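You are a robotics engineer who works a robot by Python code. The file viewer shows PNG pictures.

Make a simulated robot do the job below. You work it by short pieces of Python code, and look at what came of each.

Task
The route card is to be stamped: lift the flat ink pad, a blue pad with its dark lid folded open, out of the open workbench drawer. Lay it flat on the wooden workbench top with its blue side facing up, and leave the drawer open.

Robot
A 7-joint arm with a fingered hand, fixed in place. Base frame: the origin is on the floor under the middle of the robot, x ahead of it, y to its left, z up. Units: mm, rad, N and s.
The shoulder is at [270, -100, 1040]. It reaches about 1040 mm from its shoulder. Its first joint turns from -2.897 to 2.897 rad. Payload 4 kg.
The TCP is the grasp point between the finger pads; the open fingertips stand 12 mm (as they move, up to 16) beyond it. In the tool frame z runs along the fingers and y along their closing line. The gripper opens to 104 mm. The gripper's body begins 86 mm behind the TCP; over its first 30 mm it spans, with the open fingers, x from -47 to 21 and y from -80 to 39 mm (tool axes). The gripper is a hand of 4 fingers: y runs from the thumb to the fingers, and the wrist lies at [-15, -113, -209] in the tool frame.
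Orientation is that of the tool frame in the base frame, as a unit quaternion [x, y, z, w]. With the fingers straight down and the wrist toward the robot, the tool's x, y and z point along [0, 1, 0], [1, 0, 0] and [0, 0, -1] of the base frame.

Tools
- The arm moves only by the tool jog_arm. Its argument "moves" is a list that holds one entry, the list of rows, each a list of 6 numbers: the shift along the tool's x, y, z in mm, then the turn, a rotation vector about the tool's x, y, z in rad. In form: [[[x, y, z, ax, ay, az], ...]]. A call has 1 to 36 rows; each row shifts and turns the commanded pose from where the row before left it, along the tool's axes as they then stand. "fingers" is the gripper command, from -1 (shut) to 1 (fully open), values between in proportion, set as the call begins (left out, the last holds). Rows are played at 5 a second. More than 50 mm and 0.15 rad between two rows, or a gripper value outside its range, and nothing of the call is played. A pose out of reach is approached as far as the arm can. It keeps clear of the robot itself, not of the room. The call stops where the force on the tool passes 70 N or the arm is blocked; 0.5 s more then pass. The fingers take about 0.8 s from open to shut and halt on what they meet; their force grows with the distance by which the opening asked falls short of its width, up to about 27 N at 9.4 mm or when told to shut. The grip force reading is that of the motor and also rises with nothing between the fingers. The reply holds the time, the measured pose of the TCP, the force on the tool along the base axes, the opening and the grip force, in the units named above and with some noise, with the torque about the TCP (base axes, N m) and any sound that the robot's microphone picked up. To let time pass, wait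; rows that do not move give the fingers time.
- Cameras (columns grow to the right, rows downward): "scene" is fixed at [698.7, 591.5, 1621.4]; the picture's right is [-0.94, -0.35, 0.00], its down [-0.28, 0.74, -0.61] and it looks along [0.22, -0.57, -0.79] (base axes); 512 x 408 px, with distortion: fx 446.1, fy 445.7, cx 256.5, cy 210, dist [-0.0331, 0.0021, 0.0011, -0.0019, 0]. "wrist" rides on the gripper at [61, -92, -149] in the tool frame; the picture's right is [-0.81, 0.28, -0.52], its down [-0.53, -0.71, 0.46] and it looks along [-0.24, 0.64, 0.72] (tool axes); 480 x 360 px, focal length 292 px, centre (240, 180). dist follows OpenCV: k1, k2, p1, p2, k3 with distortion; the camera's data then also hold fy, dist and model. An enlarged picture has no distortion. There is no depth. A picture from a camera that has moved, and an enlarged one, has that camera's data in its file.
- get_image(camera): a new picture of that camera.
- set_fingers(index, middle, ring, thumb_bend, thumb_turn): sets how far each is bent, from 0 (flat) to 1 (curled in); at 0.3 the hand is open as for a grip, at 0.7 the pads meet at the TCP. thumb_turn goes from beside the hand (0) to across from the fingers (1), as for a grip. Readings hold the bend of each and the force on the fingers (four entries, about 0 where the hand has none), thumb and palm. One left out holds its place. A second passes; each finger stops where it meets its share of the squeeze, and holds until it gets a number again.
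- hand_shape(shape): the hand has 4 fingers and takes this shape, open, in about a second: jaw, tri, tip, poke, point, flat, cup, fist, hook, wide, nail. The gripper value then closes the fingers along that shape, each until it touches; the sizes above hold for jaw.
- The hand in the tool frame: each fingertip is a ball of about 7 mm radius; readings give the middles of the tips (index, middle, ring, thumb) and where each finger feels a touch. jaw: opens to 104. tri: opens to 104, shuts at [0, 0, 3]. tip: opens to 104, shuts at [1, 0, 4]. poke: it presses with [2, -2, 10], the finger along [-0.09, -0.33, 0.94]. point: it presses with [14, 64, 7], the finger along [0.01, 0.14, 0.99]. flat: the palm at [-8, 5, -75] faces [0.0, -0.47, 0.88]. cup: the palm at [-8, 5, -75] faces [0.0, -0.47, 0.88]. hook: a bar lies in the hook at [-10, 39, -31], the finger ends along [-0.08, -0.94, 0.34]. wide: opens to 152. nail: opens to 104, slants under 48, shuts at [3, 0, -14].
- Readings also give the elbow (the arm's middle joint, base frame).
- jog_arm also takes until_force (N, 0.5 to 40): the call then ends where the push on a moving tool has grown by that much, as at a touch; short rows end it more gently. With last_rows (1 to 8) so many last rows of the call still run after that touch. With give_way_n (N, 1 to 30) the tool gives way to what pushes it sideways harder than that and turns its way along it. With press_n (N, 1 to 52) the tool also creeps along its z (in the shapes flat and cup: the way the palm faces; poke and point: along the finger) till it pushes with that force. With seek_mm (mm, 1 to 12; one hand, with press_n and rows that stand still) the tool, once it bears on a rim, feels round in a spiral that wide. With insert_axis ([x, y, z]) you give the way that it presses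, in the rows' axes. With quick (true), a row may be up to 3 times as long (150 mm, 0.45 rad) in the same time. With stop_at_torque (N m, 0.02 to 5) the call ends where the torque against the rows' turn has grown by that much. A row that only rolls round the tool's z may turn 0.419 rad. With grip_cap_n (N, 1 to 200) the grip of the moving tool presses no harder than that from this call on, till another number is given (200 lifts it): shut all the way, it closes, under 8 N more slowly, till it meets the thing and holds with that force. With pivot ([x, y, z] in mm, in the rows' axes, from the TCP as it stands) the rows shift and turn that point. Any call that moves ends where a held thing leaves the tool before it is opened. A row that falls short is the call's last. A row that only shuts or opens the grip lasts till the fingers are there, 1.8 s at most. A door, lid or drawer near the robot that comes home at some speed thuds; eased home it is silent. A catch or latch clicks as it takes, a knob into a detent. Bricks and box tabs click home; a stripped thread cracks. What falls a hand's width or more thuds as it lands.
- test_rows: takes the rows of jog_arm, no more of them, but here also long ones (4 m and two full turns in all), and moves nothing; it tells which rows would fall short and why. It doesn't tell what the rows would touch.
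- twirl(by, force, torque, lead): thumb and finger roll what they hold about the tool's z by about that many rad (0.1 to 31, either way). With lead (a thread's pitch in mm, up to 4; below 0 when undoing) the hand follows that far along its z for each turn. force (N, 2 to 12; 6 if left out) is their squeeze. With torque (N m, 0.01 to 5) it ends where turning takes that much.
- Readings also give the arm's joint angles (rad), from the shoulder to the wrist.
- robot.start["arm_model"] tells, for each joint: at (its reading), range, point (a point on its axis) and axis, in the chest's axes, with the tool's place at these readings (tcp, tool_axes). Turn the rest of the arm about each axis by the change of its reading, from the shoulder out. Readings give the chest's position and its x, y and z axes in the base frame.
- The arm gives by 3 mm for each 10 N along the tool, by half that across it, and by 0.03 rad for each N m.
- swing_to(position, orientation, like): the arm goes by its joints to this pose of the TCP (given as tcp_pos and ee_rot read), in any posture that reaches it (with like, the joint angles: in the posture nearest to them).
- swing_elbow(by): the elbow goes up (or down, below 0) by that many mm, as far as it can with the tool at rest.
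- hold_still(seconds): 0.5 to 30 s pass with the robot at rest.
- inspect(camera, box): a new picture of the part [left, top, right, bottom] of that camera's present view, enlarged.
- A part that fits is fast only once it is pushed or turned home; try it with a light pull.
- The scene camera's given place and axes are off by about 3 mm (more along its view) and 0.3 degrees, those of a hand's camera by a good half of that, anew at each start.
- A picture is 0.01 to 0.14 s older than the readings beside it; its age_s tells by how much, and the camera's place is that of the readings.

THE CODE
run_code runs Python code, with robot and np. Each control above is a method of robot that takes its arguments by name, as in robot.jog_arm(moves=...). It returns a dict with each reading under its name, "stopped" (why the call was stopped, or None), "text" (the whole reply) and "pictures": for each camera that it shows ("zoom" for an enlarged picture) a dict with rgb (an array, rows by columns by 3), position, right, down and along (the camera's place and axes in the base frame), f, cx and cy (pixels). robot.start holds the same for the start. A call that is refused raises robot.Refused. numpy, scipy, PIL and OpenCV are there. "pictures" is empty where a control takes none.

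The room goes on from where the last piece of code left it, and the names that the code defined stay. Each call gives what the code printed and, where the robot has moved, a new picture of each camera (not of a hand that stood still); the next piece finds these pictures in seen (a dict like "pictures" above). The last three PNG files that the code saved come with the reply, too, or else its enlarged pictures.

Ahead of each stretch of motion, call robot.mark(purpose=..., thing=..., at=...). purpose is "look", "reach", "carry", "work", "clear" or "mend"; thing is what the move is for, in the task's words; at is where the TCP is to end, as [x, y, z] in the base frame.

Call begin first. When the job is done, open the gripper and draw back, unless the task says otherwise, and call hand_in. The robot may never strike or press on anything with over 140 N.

Request:
begin()

```text
The code runs in /workdir/runs/start0.
t: 0.0
tcp_pos: [691.5, -260.7, 1088.7]
ee_rot: [0.708, 0.706, 0.0, 0.0]
force: [0.3, 0.1, 0.6]
wrist_torque: [0.01, 0.01, 0.01]
gripper_width: 103.5
gripper_force: 0.0
shape: jaw
bend: [0.3, 0.3, 0.3, 0.3, 0.97]
finger forces: [0.0, 0.0, 0.0, 0.0, 0.0, 0.1]
fingertips: [[6.6, 58.3, 2.7], [-11.3, 59.1, 3.6], [-28.0, 58.9, -0.6], [0.2, -58.6, 1.7]]
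joint angles: [0.407, -0.068, -0.108, 2.197, 0.625, 0.517, -0.988]
elbow: [276.7, -105.8, 1467.2]
chest position: [272.1, -1.4, 1038.3]
chest axes: [[1.0, -0.0004, -0.0015], [0.0004, 1.0, 0.0011], [0.0015, -0.0011, 1.0]]
at 0 s; pictures: scene, wrist
```

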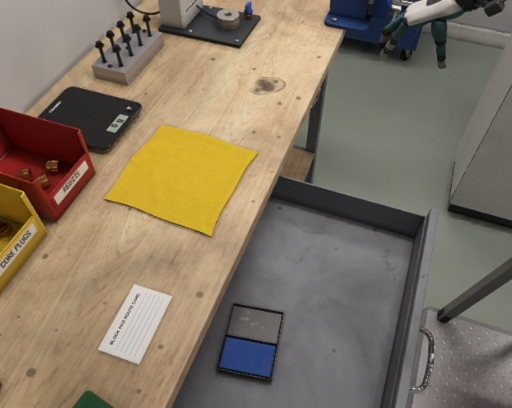

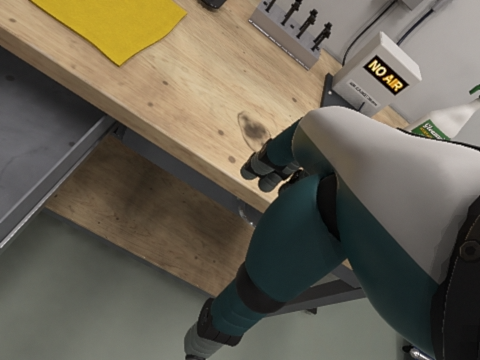

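```python
from PIL import Image
import json
s=robot.start
for k,v in s.items():
    if k=='pictures':
        for c,p in v.items(): print(c,{a:(b if a!='rgb' else b.shape) for a,b in p.items()})
    elif k!='text': print(k,v)
z=robot.inspect(camera='scene',box=[190,285,320,400])
print({a:(b if a!='rgb' else b.shape) for a,b in z['pictures']['zoom'].items()})
z1=z['pictures']['zoom']
Image.fromarray(z1['rgb']).save('z1.png')
Image.fromarray(s['pictures']['scene']['rgb']).resize((1536,1224),Image.BICUBIC).save('s.png')
Image.fromarray(s['pictures']['wrist']['rgb']).resize((1440,1080),Image.BICUBIC).save('w.png')
```

```text
stopped None
t 0.0
tcp_pos [691.5, -260.7, 1088.7]
ee_rot [0.708, 0.706, 0.0, 0.0]
force [0.3, 0.1, 0.6]
wrist_torque [0.01, 0.01, 0.01]
gripper_width 103.5
gripper_force 0.0
shape jaw
bend [0.3, 0.3, 0.3, 0.3, 0.97]
finger forces [0.0, 0.0, 0.0, 0.0, 0.0, 0.1]
fingertips [[6.6, 58.3, 2.7], [-11.3, 59.1, 3.6], [-28.0, 58.9, -0.6], [0.2, -58.6, 1.7]]
joint angles [0.407, -0.068, -0.108, 2.197, 0.625, 0.517, -0.988]
elbow [276.7, -105.8, 1467.2]
chest position [272.1, -1.4, 1038.3]
chest axes [[1.0, -0.0004, -0.0015], [0.0004, 1.0, 0.0011], [0.0015, -0.0011, 1.0]]
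scene {'position': array([ 698.7,  591.5, 1621.4]), 'right': array([-0.9354, -0.3535,  0.    ]), 'down': array([-0.2799,  0.7407, -0.6108]), 'along': array([ 0.2159, -0.5714, -0.7918]), 'f': 446.1, 'cx': 256.5, 'cy': 210.0, 'fy': 445.7, 'dist': array([-0.0331,  0.0021,  0.0011, -0.0019,  0.    ]), 'model': 'radial', 'age_s': 0.099, 'rgb': (408, 512, 3)}
wrist {'position': array([ 598.5, -200.3, 1240.1]), 'right': array([ 0.2752, -0.8103,  0.5175]), 'down': array([-0.7145, -0.5325, -0.4539]), 'along': array([ 0.6433, -0.2448, -0.7254]), 'f': 292.5, 'cx': 240.0, 'cy': 180.0, 'age_s': 0.097, 'rgb': (360, 480, 3)}
arm_model {'at': [0.40701, -0.06789, -0.10734, 2.19719, 0.62518, 0.51749, -0.98768], 'range': [[-2.86234, 2.86234], [-1.46608, 2.05949], [-2.56563, 2.56563], [0.03491, 2.56563], [-2.86234, 2.86234], [-2.00713, 2.00713], [-3.00197, 3.00197]], 'point': [[-1.3, -99.1, -142.8], [-1.5, -98.9, 1.2], [-9.7, -95.4, 128.1], [6.2, -106.7, 426.9], [113.7, -167.2, 397.3], [303.1, -273.1, 262.2], [345.3, -273.2, 206.3]], 'axis': [[0.0015, -0.0011, -1.0], [0.3959, 0.9183, -0.0004], [-0.0638, 0.0279, 0.9976], [0.4918, 0.8707, 0.0071], [0.7409, -0.4142, -0.5286], [0.6664, 0.5507, 0.5025], [0.6029, -0.0015, -0.7978]], 'slides': [False, False, False, False, False, False, False], 'tcp': [416.9, -258.4, 53.1], 'tool_axes': [[0.0008, 1.0, -0.0012], [1.0, -0.0008, 0.0013], [0.0013, -0.0012, -1.0]]}
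{'position': array([ 698.7,  591.5, 1621.4]), 'right': array([-0.9354, -0.3535,  0.    ]), 'down': array([-0.2799,  0.7407, -0.6108]), 'along': array([ 0.2159, -0.5714, -0.7918]), 'f': 1572.5, 'cx': 260.5, 'cy': -264.8, 'age_s': 0.099, 'rgb': (410, 512, 3)}
at 0 s; pictures: z1.png, s.png, w.png
```

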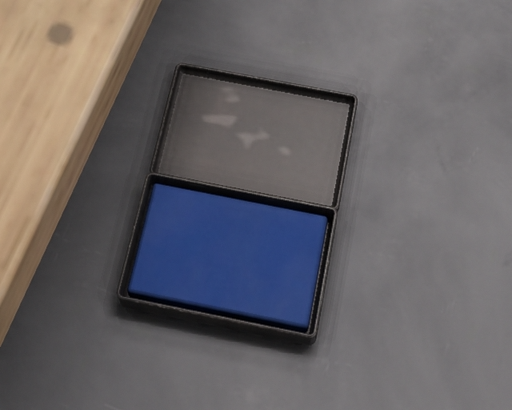

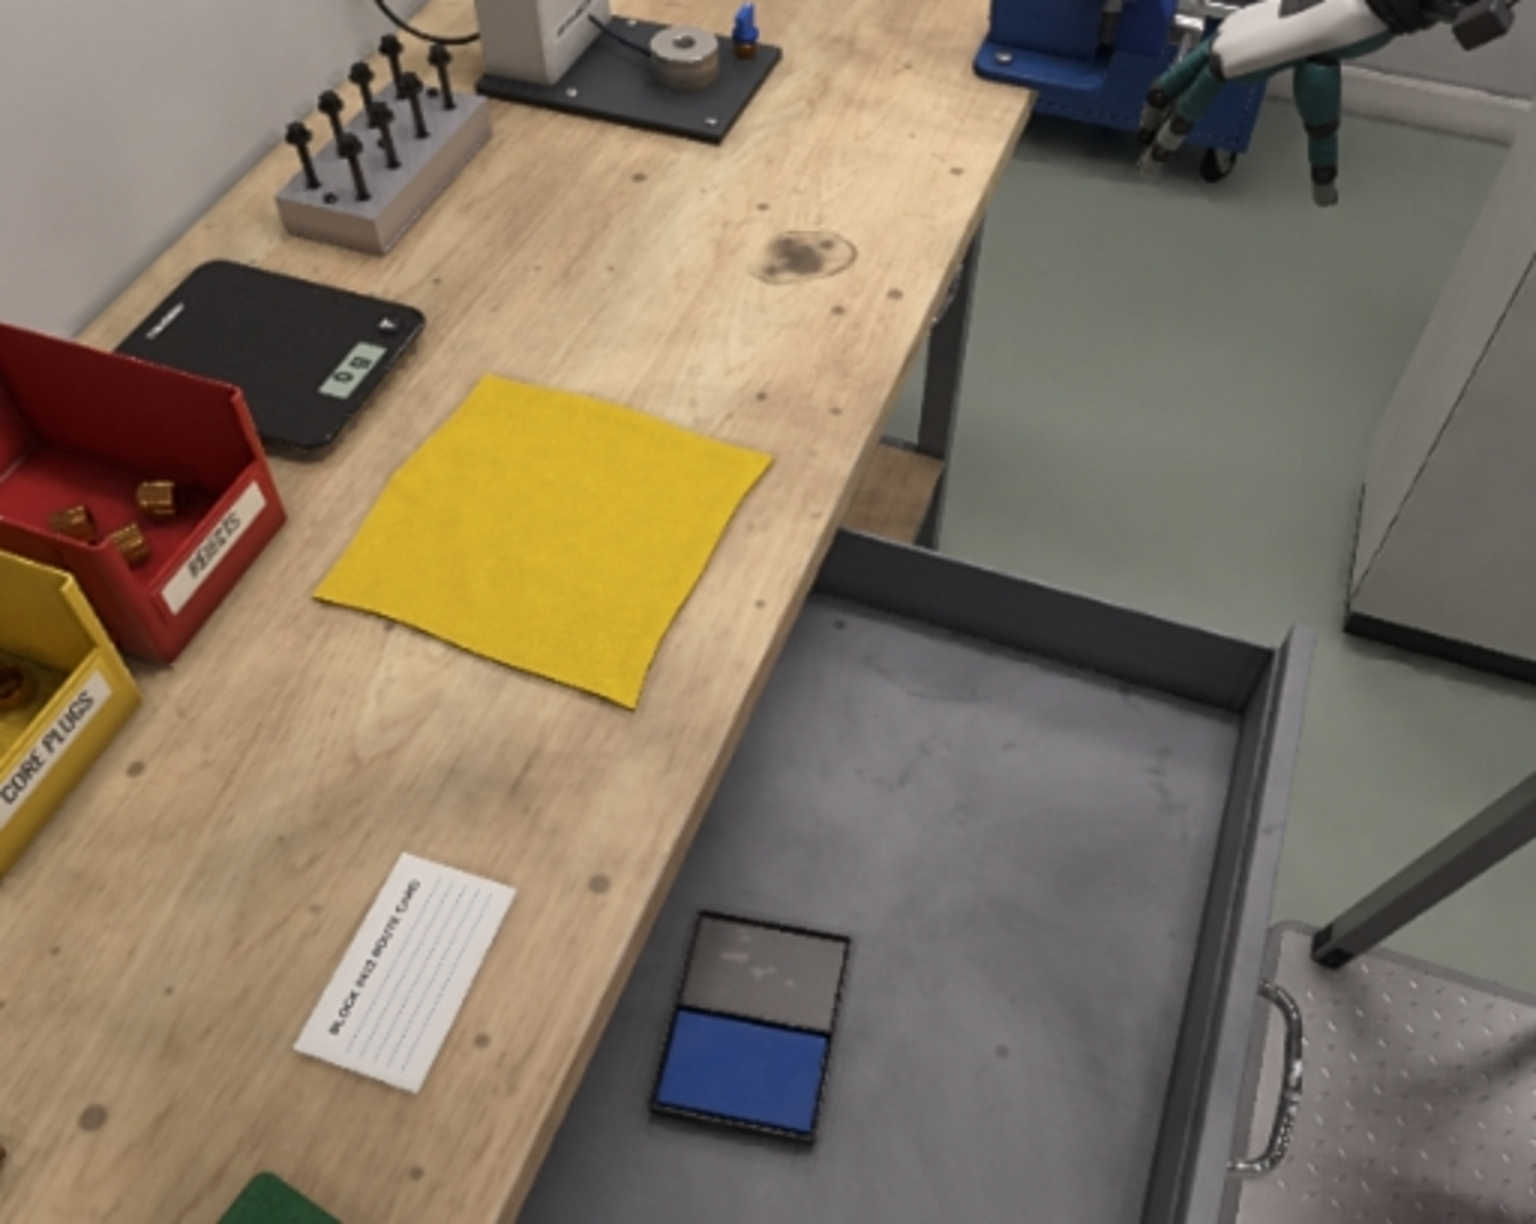

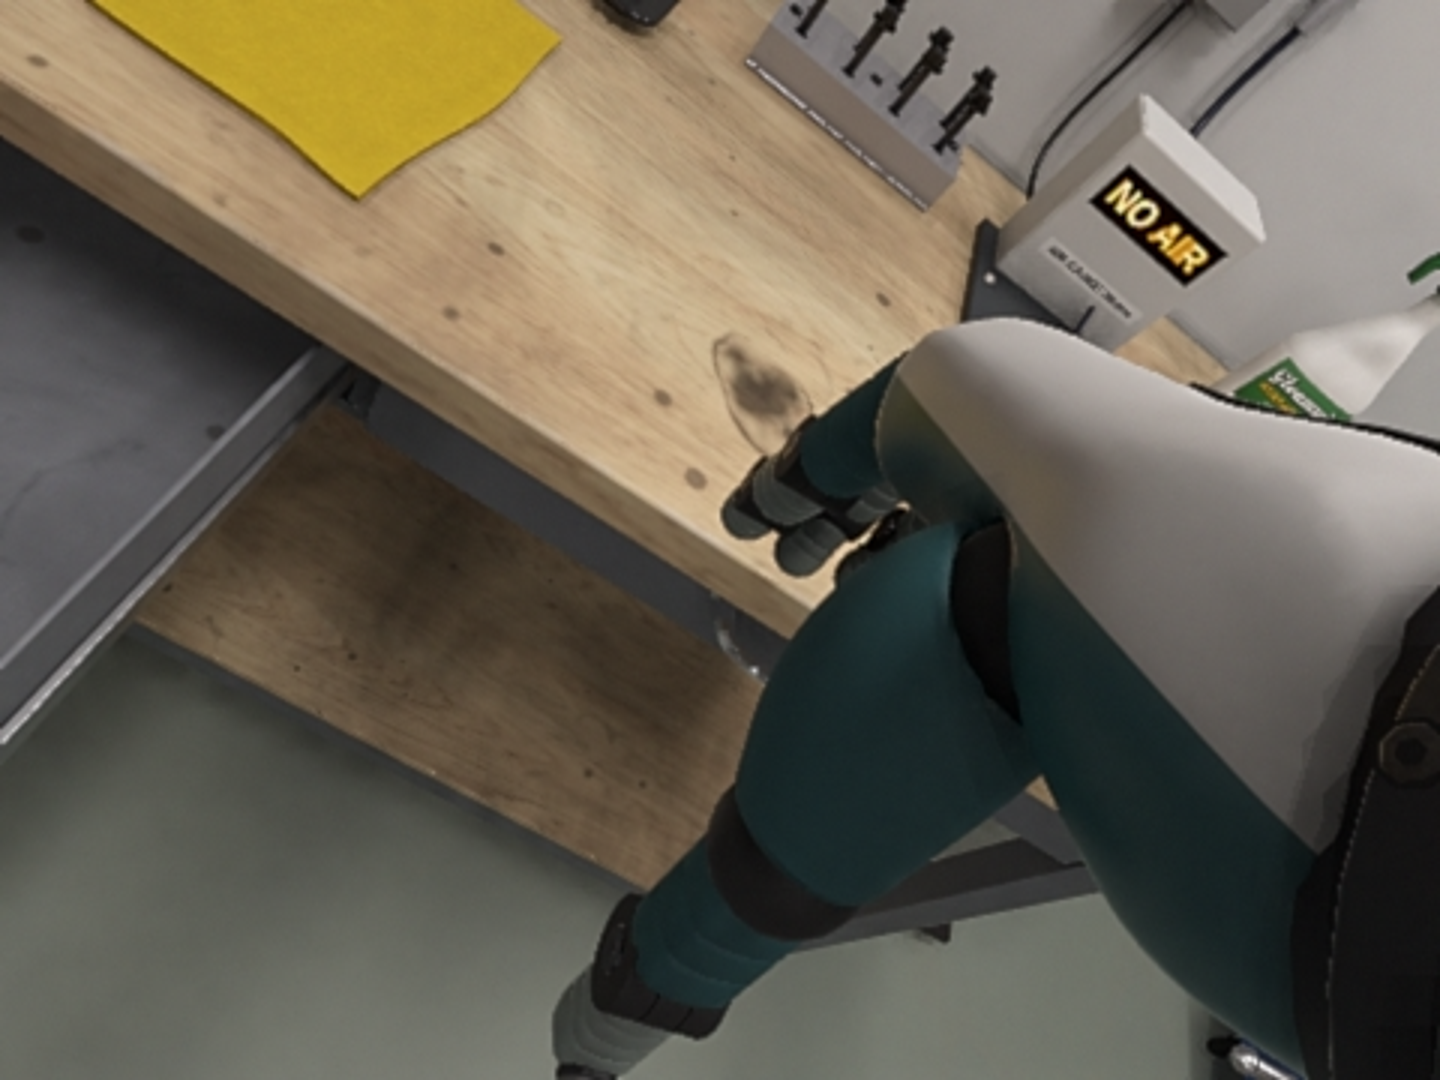

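```python
import cv2
from scipy.spatial.transform import Rotation as Rot
np.set_printoptions(precision=1,suppress=True)
S=s['pictures']['scene'];W0=s['pictures']['wrist']
def ray(c,u,v):
    x=(u-c['cx'])/c['f'];y=(v-c['cy'])/c.get('fy',c['f'])
    if 'dist' in c:
        K=np.array([[c['f'],0,c['cx']],[0,c['fy'],c['cy']],[0,0,1]])
        x,y=cv2.undistortPoints(np.array([[[u,v]]],float),K,np.array(c['dist']))[0,0]
    d=np.array(c['right'])*x+np.array(c['down'])*y+np.array(c['along'])
    return np.array(c['position'],float),d/np.linalg.norm(d)
def onz(c,u,v,z):
    p,d=ray(c,u,v);return p+d*(z-p[2])/d[2]
def tri(*rs):
    A=sum(np.eye(3)-np.outer(d,d) for p,d in rs);b=sum((np.eye(3)-np.outer(d,d))@p for p,d in rs)
    X=np.linalg.solve(A,b)
    return X,np.array([np.linalg.norm(np.cross(X-p,d)) for p,d in rs])
def proj(c,X):
    q=np.array(X,float)-c['position'];x=q@c['right']/(q@c['along']);y=q@c['down']/(q@c['along'])
    if 'dist' in c:
        k1,k2,p1,p2,k3=c['dist'];r=x*x+y*y;g=1+k1*r+k2*r*r
        x,y=x*g+2*p1*x*y+p2*(r+2*x*x),y*g+p1*(r+2*y*y)+2*p2*x*y
    return np.array([c['cx']+c['f']*x,c['cy']+c.get('fy',c['f'])*y])
for a,b in [((773,457),(358,198)),((487,375),(560,40)),((895,294),(695,478)),((837,310),(662,398)),((761,397),(495,248)),((836,411),(451,313)),((760,604),(37,61)),((840,624),(215,432)),((840,624),(30,234)),((638,177),(882,299))]:
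    print(a,b,*tri(ray(S,a[0]/3,a[1]/3),ray(W0,b[0]/3,b[1]/3)))
for nm,box in [('a',[200,295,300,390]),('b',[250,160,450,260]),('c',[360,190,512,408])]:
    zz=robot.inspect(camera='scene',box=box)['pictures']['zoom'];globals()['z'+nm]=zz
    Image.fromarray(zz['rgb']).resize((zz['rgb'].shape[1]*2,zz['rgb'].shape[0]*2),Image.BICUBIC).save(nm+'.png')
```

```text
(773, 457) (358, 198) [946.6 -72.7 912.6] [0.5 0.5]
(487, 375) (560, 40) [1189.3  -79.2  910.3] [1.6 1.6]
(895, 294) (695, 478) [ 917.9 -286.4  912.4] [1.6 1.6]
(837, 310) (662, 398) [ 956.9 -251.7  910.3] [1.8 1.8]
(761, 397) (495, 248) [ 979.8 -134.7  908.3] [0.7 0.7]
(836, 411) (451, 313) [ 919.8 -139.5  909.5] [0.5 0.5]
(760, 604) (37, 61) [908.3  56.2 906.3] [0.6 0.6]
(840, 624) (215, 432) [882.7 -57.4 759. ] [0.6 0.6]
(840, 624) (30, 234) [859.5  22.5 864.6] [0.3 0.3]
(638, 177) (882, 299) [1187.7 -365.6  909.2] [3.3 3.3]
at 0 s; pictures: a.png, b.png, c.png
```

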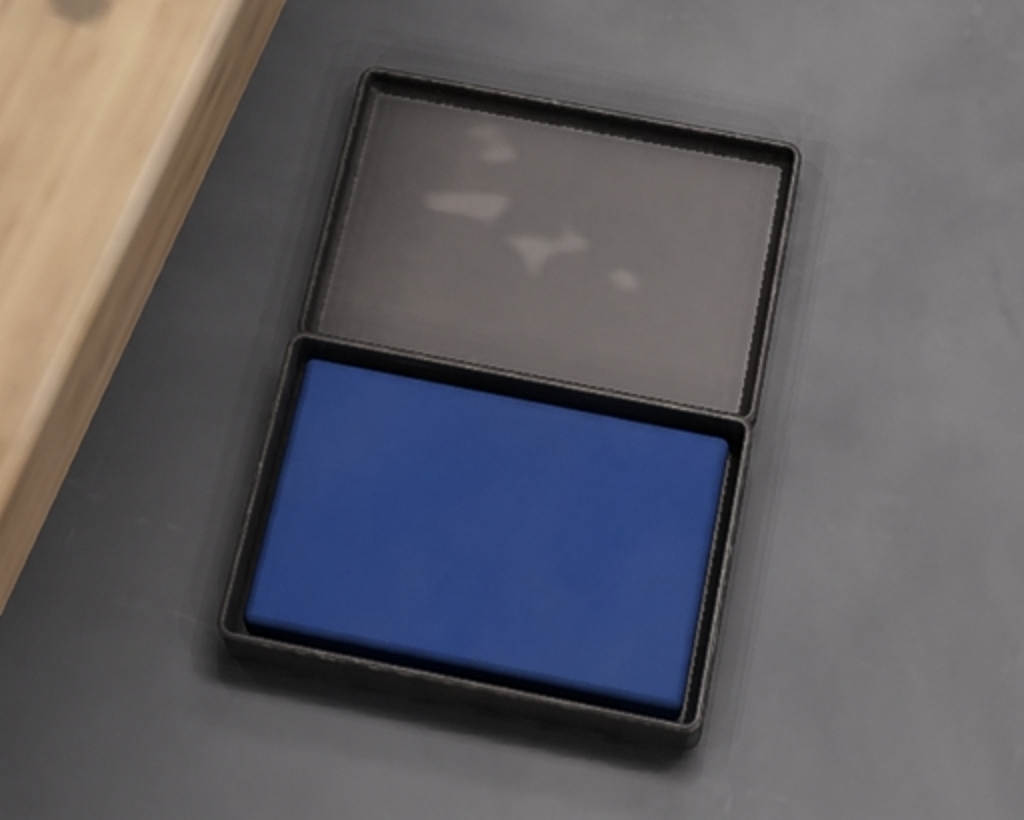

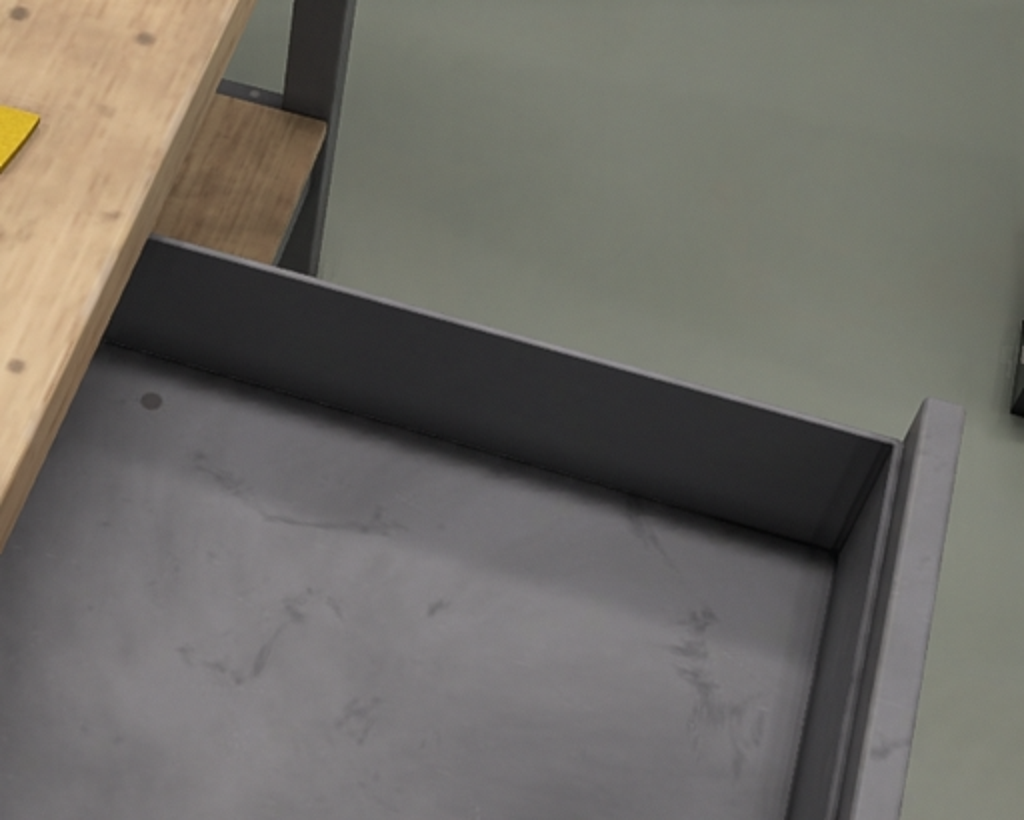

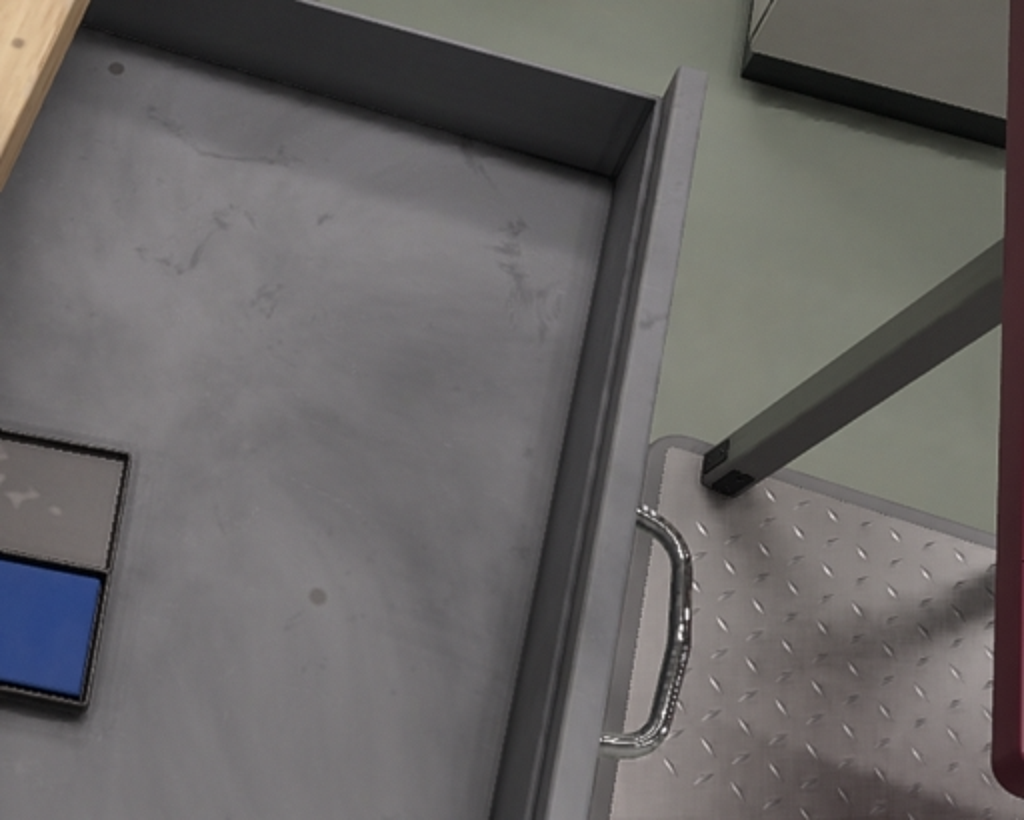

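```python
for zt in (768,774):
  P={n:onz(za,u/2,v/2,zt) for n,(u,v) in dict(lidFL=(367,66),lidFR=(803,146),midL=(293,333),midR=(752,420),baseL=(219,634),baseR=(701,733)).items()}
  print(zt,P)
  print([round(np.linalg.norm(P[a]-P[b]),1) for a,b in [('lidFL','lidFR'),('midL','midR'),('baseL','baseR'),('midL','baseL'),('midR','baseR'),('lidFL','midL'),('lidFR','midR')]])
print('bench edge',[onz(S,u/3,v/3,910) for u,v in [(1030,92),(828,530),(640,925),(495,1224)]])
print('drawer floor',[onz(zb,u/2,v/2,760) for u,v in [(105,343),(836,553),(786,820)]])
for h in (840,850,860): print('top',h,[onz(zb,u/2,v/2,h) for u,v in [(150,237),(892,443),(925,398),(965,405)]])
print('card',[onz(S,u/3,v/3,910) for u,v in [(404,853),(517,888),(415,1093),(294,1047)]])
print('cloth',[onz(S,u/3,v/3,910) for u,v in [(773,457),(635,709),(315,597),(487,375)]])
print('bins',[onz(S,u/3,v/3,910) for u,v in [(170,660),(285,520),(140,700),(0,875)]])
print('green',[onz(S,u/3,v/3,910) for u,v in [(265,1172),(340,1222)]])
zz=robot.inspect(camera='scene',box=[210,350,286,400])['pictures']['zoom'];zd=zz
Image.fromarray(zz['rgb']).resize((zz['rgb'].shape[1]*2,zz['rgb'].shape[0]*2),Image.BICUBIC).point(lambda v:min(255,int(255*(v/255)**0.6))).save('d.png')
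```

```text
768 {'lidFL': array([890.4, 221.2, 768. ]), 'lidFR': array([784.4, 203.5, 768. ]), 'midL': array([880.6, 289.9, 768. ]), 'midR': array([773.9, 271.7, 768. ]), 'baseL': array([868.6, 359.5, 768. ]), 'baseR': array([761.5, 341.9, 768. ])}
[np.float64(107.5), np.float64(108.3), np.float64(108.5), np.float64(70.7), np.float64(71.3), np.float64(69.3), np.float64(69.0)]
774 {'lidFL': array([889.1, 223.8, 774. ]), 'lidFR': array([783.8, 206.3, 774. ]), 'midL': array([879.3, 292. , 774. ]), 'midR': array([773.4, 274. , 774. ]), 'baseL': array([867.4, 361.1, 774. ]), 'baseR': array([761. , 343.7, 774. ])}
[np.float64(106.8), np.float64(107.5), np.float64(107.8), np.float64(70.2), np.float64(70.8), np.float64(68.8), np.float64(68.5)]
bench edge [array([ 889.1, -640.2,  910. ]), array([885.5, -20.9, 910. ]), array([886.5, 304.6, 910. ]), array([888.1, 479.4, 910. ])]
drawer floor [array([915.1, -81.6, 760. ]), array([560. , -82.8, 760. ]), array([559.2,  61.9, 760. ])]
top 840 [array([896.8, -86.3, 840. ]), array([558.9, -86.5, 840. ]), array([ 548.7, -116.7,  840. ]), array([ 531.9, -118.9,  840. ])]
top 850 [array([894.2, -77.6, 850. ]), array([560.6, -77.9, 850. ]), array([ 550.6, -107.6,  850. ]), array([ 534. , -109.8,  850. ])]
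top 860 [array([891.7, -69. , 860. ]), array([562.4, -69.2, 860. ]), array([552.5, -98.6, 860. ]), array([ 536.1, -100.7,  860. ])]
card [array([1036.9,  312.1,  910. ]), array([963.3, 308.7, 910. ]), array([958.8, 435.6, 910. ]), array([1032.9,  437.2,  910. ])]
cloth [array([947.9, -75.6, 910. ]), array([950.8, 168.6, 910. ]), array([1194.4,  161.4,  910. ]), array([1191.1,  -81.2,  910. ])]
bins [array([1255.5,  241.8,  910. ]), array([1253.9,  107.5,  910. ]), array([1254.2,  275.8,  910. ]), array([1254.4,  410.8,  910. ])]
green [array([1010.6,  499.3,  910. ]), array([961.5, 506.5, 910. ])]
at 0 s; pictures: d.png
```

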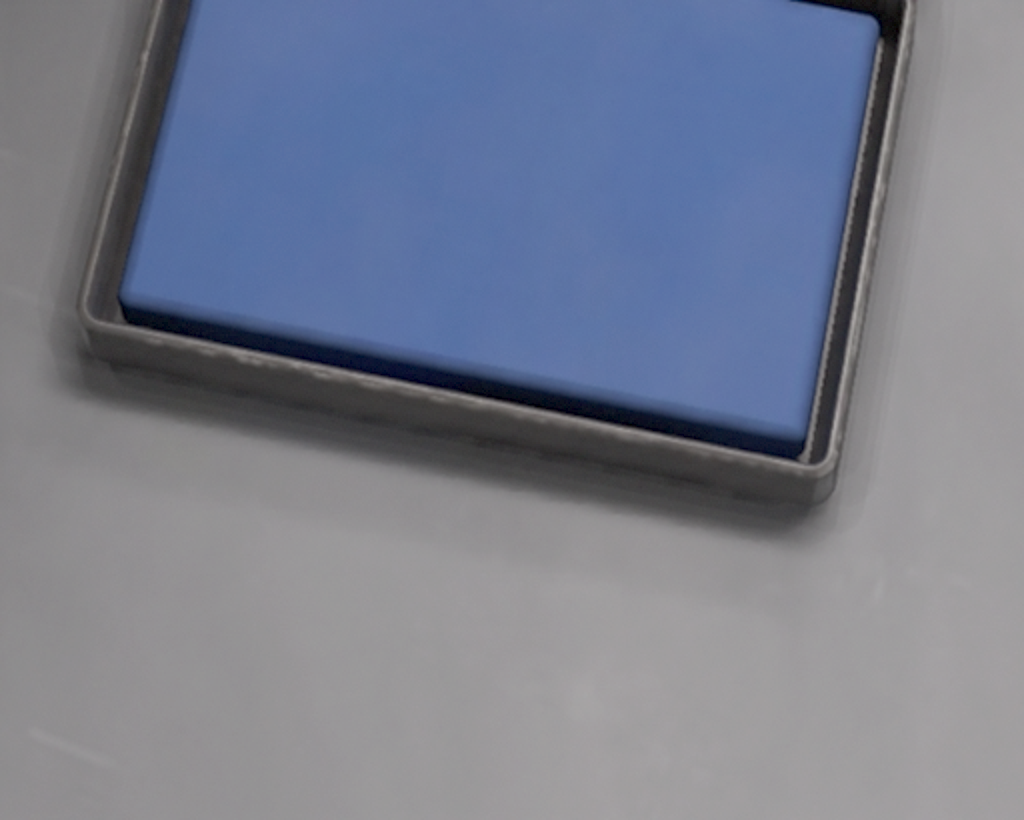

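```python
def vert_h(c,top,bot,ztop):
    T=onz(c,*top,ztop);p,d=ray(c,*bot)
    X,e=tri((p,d),(T,np.array([0,0,1.])));return T,ztop-X[2],e
print(vert_h(zd,(820/2,474/2),(812/2,506/2),775))
print(vert_h(zd,(95/2,330/2),(95/2,365/2),775))
def onplane(c,u,v,ax,val):
    p,d=ray(c,u,v);return p+d*(val-p[ax])/d[ax]
print('slab top edge',[onz(W0,u/3,v/3,910) for u,v in [(0,78),(400,340),(810,610)]])
print('slab bottom',[onplane(W0,u/3,v/3,0,887) for u,v in [(0,135),(330,345),(700,582)]])
zh=robot.inspect(camera='scene',box=[370,0,470,80])['pictures']['zoom']
Image.fromarray(zh['rgb']).resize((1024,820),Image.BICUBIC).save('h.png')
def Ryaw(a):
    c,s_=np.cos(a),np.sin(a)
    return Rot.from_matrix(np.array([[-s_,c,0],[c,s_,0],[0,0,-1.]]).T)
def rows_from(p0,R0,poses):
    rows=[];p=np.array(p0,float);R=R0
    for q,Q in poses:
        rows.append([*map(float,R.inv().apply(np.array(q)-p)),*map(float,(R.inv()*Q).as_rotvec())]);p=np.array(q,float);R=Q
    return rows
from scipy.spatial.transform import Slerp
from scipy.interpolate import BSpline
def curve(ctrl,R0,R1,n,rot=(0,1),ease=True):
    ctrl=np.array(ctrl,float);k=min(3,len(ctrl)-1)
    kn=np.r_[[0]*k,np.linspace(0,1,len(ctrl)-k+1),[1]*k]
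    pts=BSpline(kn,ctrl,k)(np.linspace(0,1,800))
    L=np.r_[0,np.cumsum(np.linalg.norm(np.diff(pts,axis=0),axis=1))]
    i=np.arange(n)+.5
    w=np.minimum(1,np.minimum(i,n-i)/min(3,n/2)) if ease else np.ones(n)
    f=np.cumsum(w)/w.sum()
    sl=Slerp([0,1],Rot.concatenate([R0,R1]))
    return [(np.array([np.interp(a*L[-1],L,pts[:,j]) for j in range(3)]),sl(float(np.clip((a-rot[0])/(rot[1]-rot[0]),0,1)))) for a in f]
p0=np.array(s['tcp_pos']);R0=Rot.from_quat(s['ee_rot'])
Rg=Ryaw(np.radians(9.7))
path1=curve([p0,[740,100,1070],[772,290,1010],[775,303,935]],R0,Rg,17)
rows1=rows_from(p0,R0,path1)
print(np.linalg.norm(np.array(rows1)[:,:3],axis=1))
allp=path1+[([775,305,840],Rg),([820,316,800],Rg),([820,316,772],Rg),([775,305,800],Rg),([775,305,970],Rg),([1000,-170,970],Ryaw(0)),([1000,-170,922],Ryaw(0))]
print(robot.test_rows(moves=[rows_from(p0,R0,allp)])['text'])
```

```text
(array([763.3, 344.1, 775. ]), np.float64(14.796916557589725), array([0.4, 0.4]))
(array([864.8, 361.5, 775. ]), np.float64(14.345594368641287), array([0.5, 0.5]))
slab top edge [array([886.1,  53.5, 910. ]), array([ 885.9, -130.2,  910. ]), array([ 884.8, -372.9,  910. ])]
slab bottom [array([887. ,  56.8, 877. ]), array([ 887. , -101.1,  877.4]), array([ 887. , -320.8,  876.9])]
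[ 7.3 21.8 36.3 43.6 43.6 43.6 43.6 43.6 43.6 43.6 43.6 43.6 43.6 43.6
 36.2 21.7  7.3]
every row is in reach
fingertips at the last pose, as now bent (base frame): [[1055.0, -162.0, 921.0], [1056.0, -179.0, 920.0], [1056.0, -196.0, 924.0], [938.0, -169.0, 922.0]]
at 0 s; pictures: scene, wrist, h.png
```

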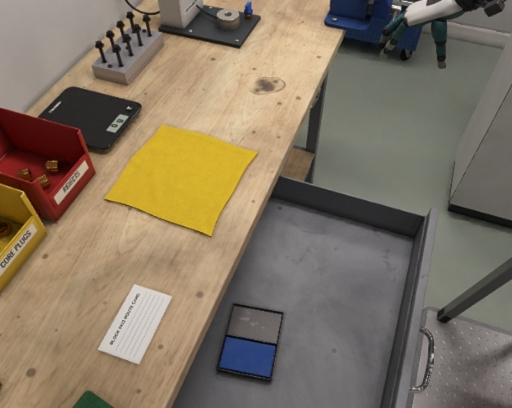

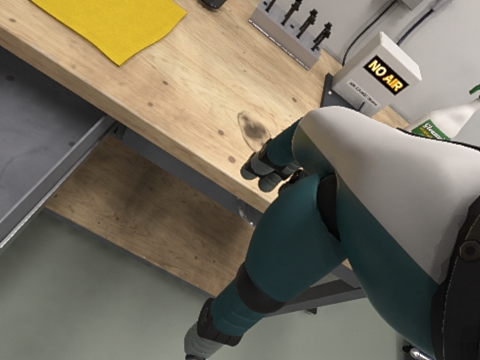

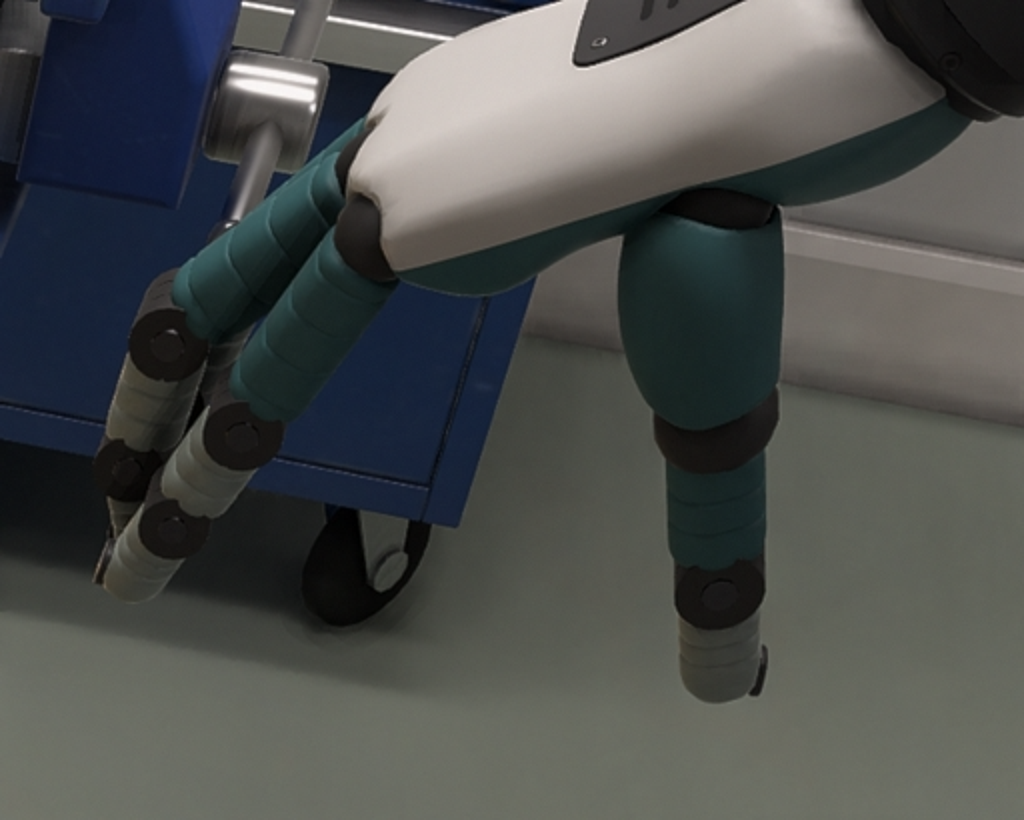

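```python
robot.mark(purpose='reach',thing='ink pad',at=[775,303,935])
r=robot.hand_shape(shape='wide');print(r['text'])
r=robot.jog_arm(moves=[rows1],fingers=0.78);print(r['text'])
W1=r['pictures']['wrist'];S1=r['pictures']['scene']
Image.fromarray(W1['rgb']).resize((1440,1080),Image.BICUBIC).save('w.png')
```

```text
t: 0.9
tcp_pos: [691.8, -260.2, 1088.4]
ee_rot: [0.708, 0.706, 0.0, -0.002]
force: [-0.3, -0.3, 0.7]
wrist_torque: [-0.02, 0.0, 0.02]
gripper_width: 149.3
gripper_force: 0.0
shape: wide
bend: [0.14, 0.18, 0.16, 0.0, 1.0]
finger forces: [0.0, 0.0, 0.0, 0.0, 0.0, 0.1]
fingertips: [[5.9, 81.6, -14.2], [-11.3, 80.8, -10.9], [-28.5, 79.0, -12.9], [-0.5, -82.8, -15.8]]
joint angles: [0.407, -0.066, -0.106, 2.197, 0.625, 0.518, -0.986]
elbow: [278.3, -106.7, 1466.2]
chest position: [272.1, -1.3, 1038.3]
chest axes: [[1.0, 0.0, -0.0015], [0.0, 1.0, 0.0011], [0.0015, -0.0011, 1.0]]
t: 5.5
tcp_pos: [771.1, 304.7, 938.1]
ee_rot: [0.645, 0.764, 0.001, 0.001]
force: [0.3, -0.1, -0.3]
wrist_torque: [-0.04, 0.0, -0.02]
gripper_width: 135.8
gripper_force: 0.1
shape: wide
bend: [0.21, 0.21, 0.2, 0.0, 1.0]
finger forces: [0.1, 0.1, 0.0, 0.1, 0.0, 0.0]
fingertips: [[6.4, 74.9, -7.4], [-11.5, 74.5, -4.8], [-27.9, 74.3, -9.8], [-0.3, -75.0, -8.0]]
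joint angles: [-0.321, 0.59, 0.586, 1.847, -1.379, 0.653, 1.679]
elbow: [514.9, 5.7, 1372.9]
joints allow a turn about the tool's z of: [2.618, -3.84]
chest position: [271.6, 0.0, 1039.6]
chest axes: [[1.0, 0.0, -0.0017], [0.0, 1.0, 0.0], [0.0017, 0.0, 1.0]]
Traceback (most recent call last):
  File "code5", line 5, in <module>
    W1=r['pictures']['wrist'];S1=r['pictures']['scene']
       ~~~~~~~~~~~~~^^^^^^^^^
KeyError: 'wrist'
at 5 s; pictures: scene, wrist
```

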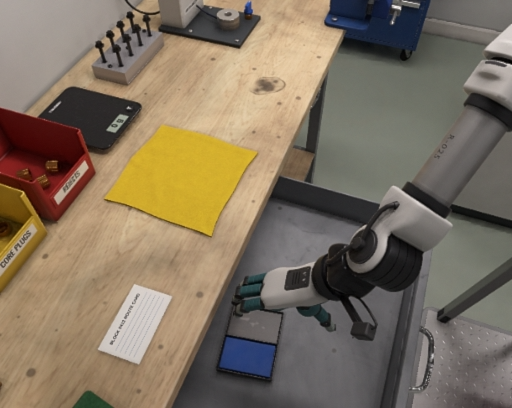

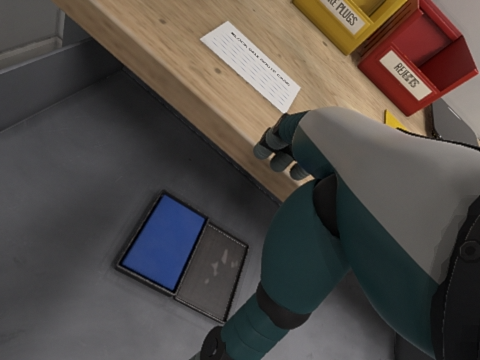

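```python
W1=seen['wrist'];S1=seen['scene']
print({a:b for a,b in W1.items() if a!='rgb'})
zw=robot.inspect(camera='wrist',box=[100,180,270,330])['pictures']['zoom']
print({a:(b if a!='rgb' else b.shape) for a,b in zw.items()})
Image.fromarray(zw['rgb']).resize((zw['rgb'].shape[1]*3,zw['rgb'].shape[0]*3),Image.BICUBIC).point(lambda v:min(255,int(255*(v/255)**0.6))).save('w.png')
zs=robot.inspect(camera='scene',box=[210,240,390,384])['pictures']['zoom']
Image.fromarray(zs['rgb']).resize((1024,820),Image.BICUBIC).save('h.png')
```

```text
{'position': array([ 670.3,  349.1, 1087.5]), 'right': array([ 0.4, -0.8,  0.5]), 'down': array([-0.6, -0.6, -0.5]), 'along': array([ 0.7, -0.1, -0.7]), 'f': 292.5, 'cx': 240.0, 'cy': 180.0, 'age_s': 0.066}
{'position': array([ 670.3,  349.1, 1087.5]), 'right': array([ 0.4, -0.8,  0.5]), 'down': array([-0.6, -0.6, -0.5]), 'along': array([ 0.7, -0.1, -0.7]), 'f': 702.0, 'cx': 372.0, 'cy': 0.0, 'age_s': 0.066, 'rgb': (360, 480, 3)}
at 5 s; pictures: w.png, h.png
```

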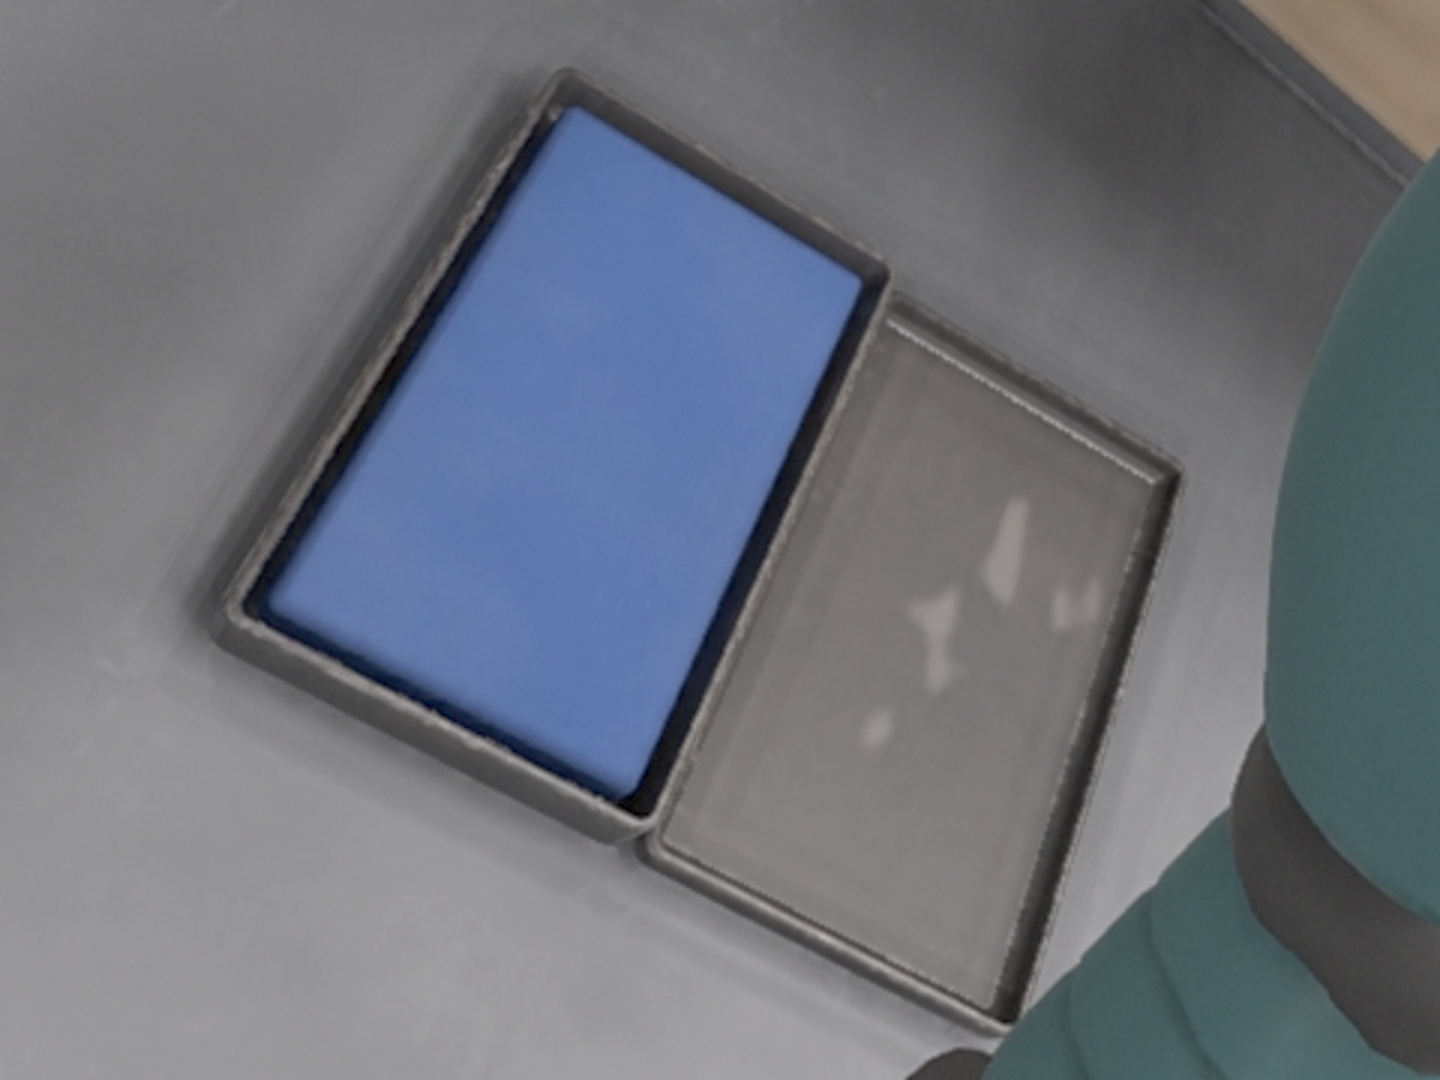

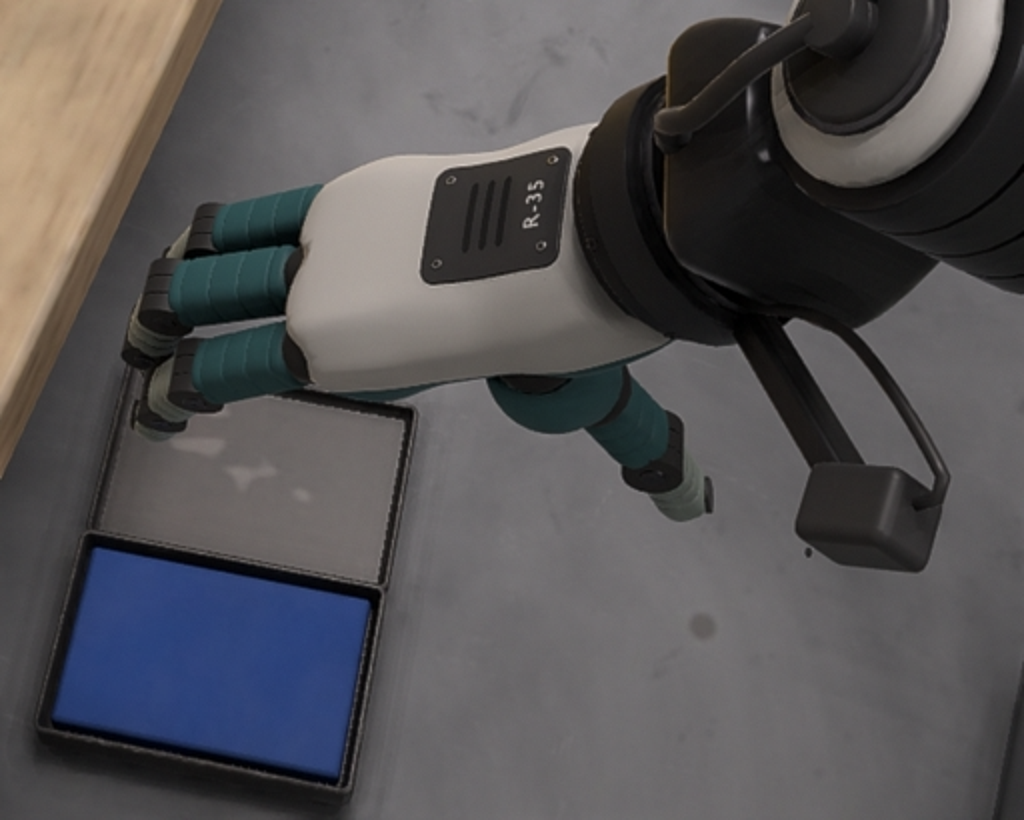

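```python
sc=dict(lidFL=(367,66),lidFR=(803,146),midL=(293,333),midR=(752,420),baseL=(219,634),baseR=(701,733),spot=(624,279))
wr=dict(lidFL=(1187,467),lidFR=(1012,1036),midL=(893,267),midR=(648,828),baseL=(563,65),baseR=(223,613),spot=(877,730))
C={}
for n in sc:
    C[n],e=tri(ray(za,sc[n][0]/2,sc[n][1]/2),ray(zw,wr[n][0]/3,wr[n][1]/3));print(n,C[n],e)
print(vert_h(zw,(640/3,826/3),(608/3,846/3),C['midR'][2]))
print(vert_h(zw,(236/3,620/3),(218/3,645/3),C['baseR'][2]))
for n in wr: print(n,onz(zw,wr[n][0]/3,wr[n][1]/3,774))
print('card',[tri(ray(S,a[0]/3,a[1]/3),ray(W1,*b)) for a,b in [((517,888),(285,112)),((404,853),(301,87)),((415,1093),(200,39)),((294,1047),(228,21))]])
print('edge',[onz(W1,u,v,910) for u,v in [(74,0),(254,150)]])
```

```text
lidFL [887.9 228.8 775.3] [4.1 4.1]
lidFR [781.6 218.  788.8] [4.6 4.6]
midL [876.2 297.9 782.6] [2.9 2.9]
midR [769.8 286.1 801.2] [2.1 2.1]
baseL [864.9 364.5 782.7] [1.2 1.2]
baseR [759.8 349.4 794.5] [0.3 0.3]
spot [810.6 257.5 778.2] [3.1 3.1]
(array([768.1, 289. , 801.2]), np.float64(12.940658479075296), array([0.3, 0.3]))
(array([760.4, 347.4, 794.5]), np.float64(12.592526810428922), array([0.2, 0.2]))
lidFL [887.2 232.7 774. ]
lidFR [785.9 216.6 774. ]
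midL [880.2 299.1 774. ]
midR [777.8 282.1 774. ]
baseL [869.5 365.9 774. ]
baseR [766.4 349.2 774. ]
spot [810.9 259.3 774. ]
card [(array([961. , 314. , 913.3]), array([3.7, 3.7])), (array([1036. ,  315.1,  910.2]), array([2.7, 2.7])), (array([958.4, 436.6, 909. ]), array([1.3, 1.3])), (array([1032.5,  438.6,  908.7]), array([1.8, 1.8]))]
edge [array([870. , 516.7, 910. ]), array([878.3, 321.6, 910. ])]
at 5 s; pictures: none, as the robot has not moved
```

```python
from PIL import ImageDraw
def show(c,name,pts=(),k=3,gamma=1,rad=None):
    im=Image.fromarray(c['rgb']).resize((c['rgb'].shape[1]*k,c['rgb'].shape[0]*k),Image.BICUBIC).point(lambda v:min(255,int(255*(v/255)**gamma)))
    d=ImageDraw.Draw(im)
    for X in pts:
        u,v=proj(c,X)*k
        rr=4 if rad is None else rad*c['f']*k/((np.array(X)-c['position'])@c['along'])
        d.ellipse([u-rr,v-rr,u+rr,v+rr],outline=(255,0,0))
    im.save(name)
p1=np.array(r['tcp_pos']);R1=Rot.from_quat(r['ee_rot'])
tips=[p1+R1.apply(t) for t in r['fingertips']]
show(zs,'a.png',tips,2,0.7,7)
show(W1,'b.png',tips,3,0.7,7)
tips0=[p0+R0.apply(t) for t in s['fingertips']]
show(zh,'c.png',tips0,2,0.7,7)
np.set_printoptions(precision=4,suppress=True)
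for c,p,R in [(W0,p0,R0),(W1,p1,R1),(zw,p1,R1)]:
    print(R.inv().apply(c['position']-p),[R.inv().apply(c[k]) for k in ('right','down','along')])
np.set_printoptions(precision=1,suppress=True)
```

```text
[  60.1367  -93.1705 -151.4   ] [array([-0.8095,  0.2775, -0.5175]), array([-0.5345, -0.713 ,  0.4539]), array([-0.243 ,  0.644 ,  0.7254])]
[  60.6414  -91.504  -149.673 ] [array([-0.8103,  0.2751, -0.5173]), array([-0.5332, -0.7122,  0.4566]), array([-0.2429,  0.6459,  0.7238])]
[  60.6414  -91.504  -149.673 ] [array([-0.8103,  0.2751, -0.5173]), array([-0.5332, -0.7122,  0.4566]), array([-0.2429,  0.6459,  0.7238])]
at 5 s; pictures: a.png, b.png, c.png
```

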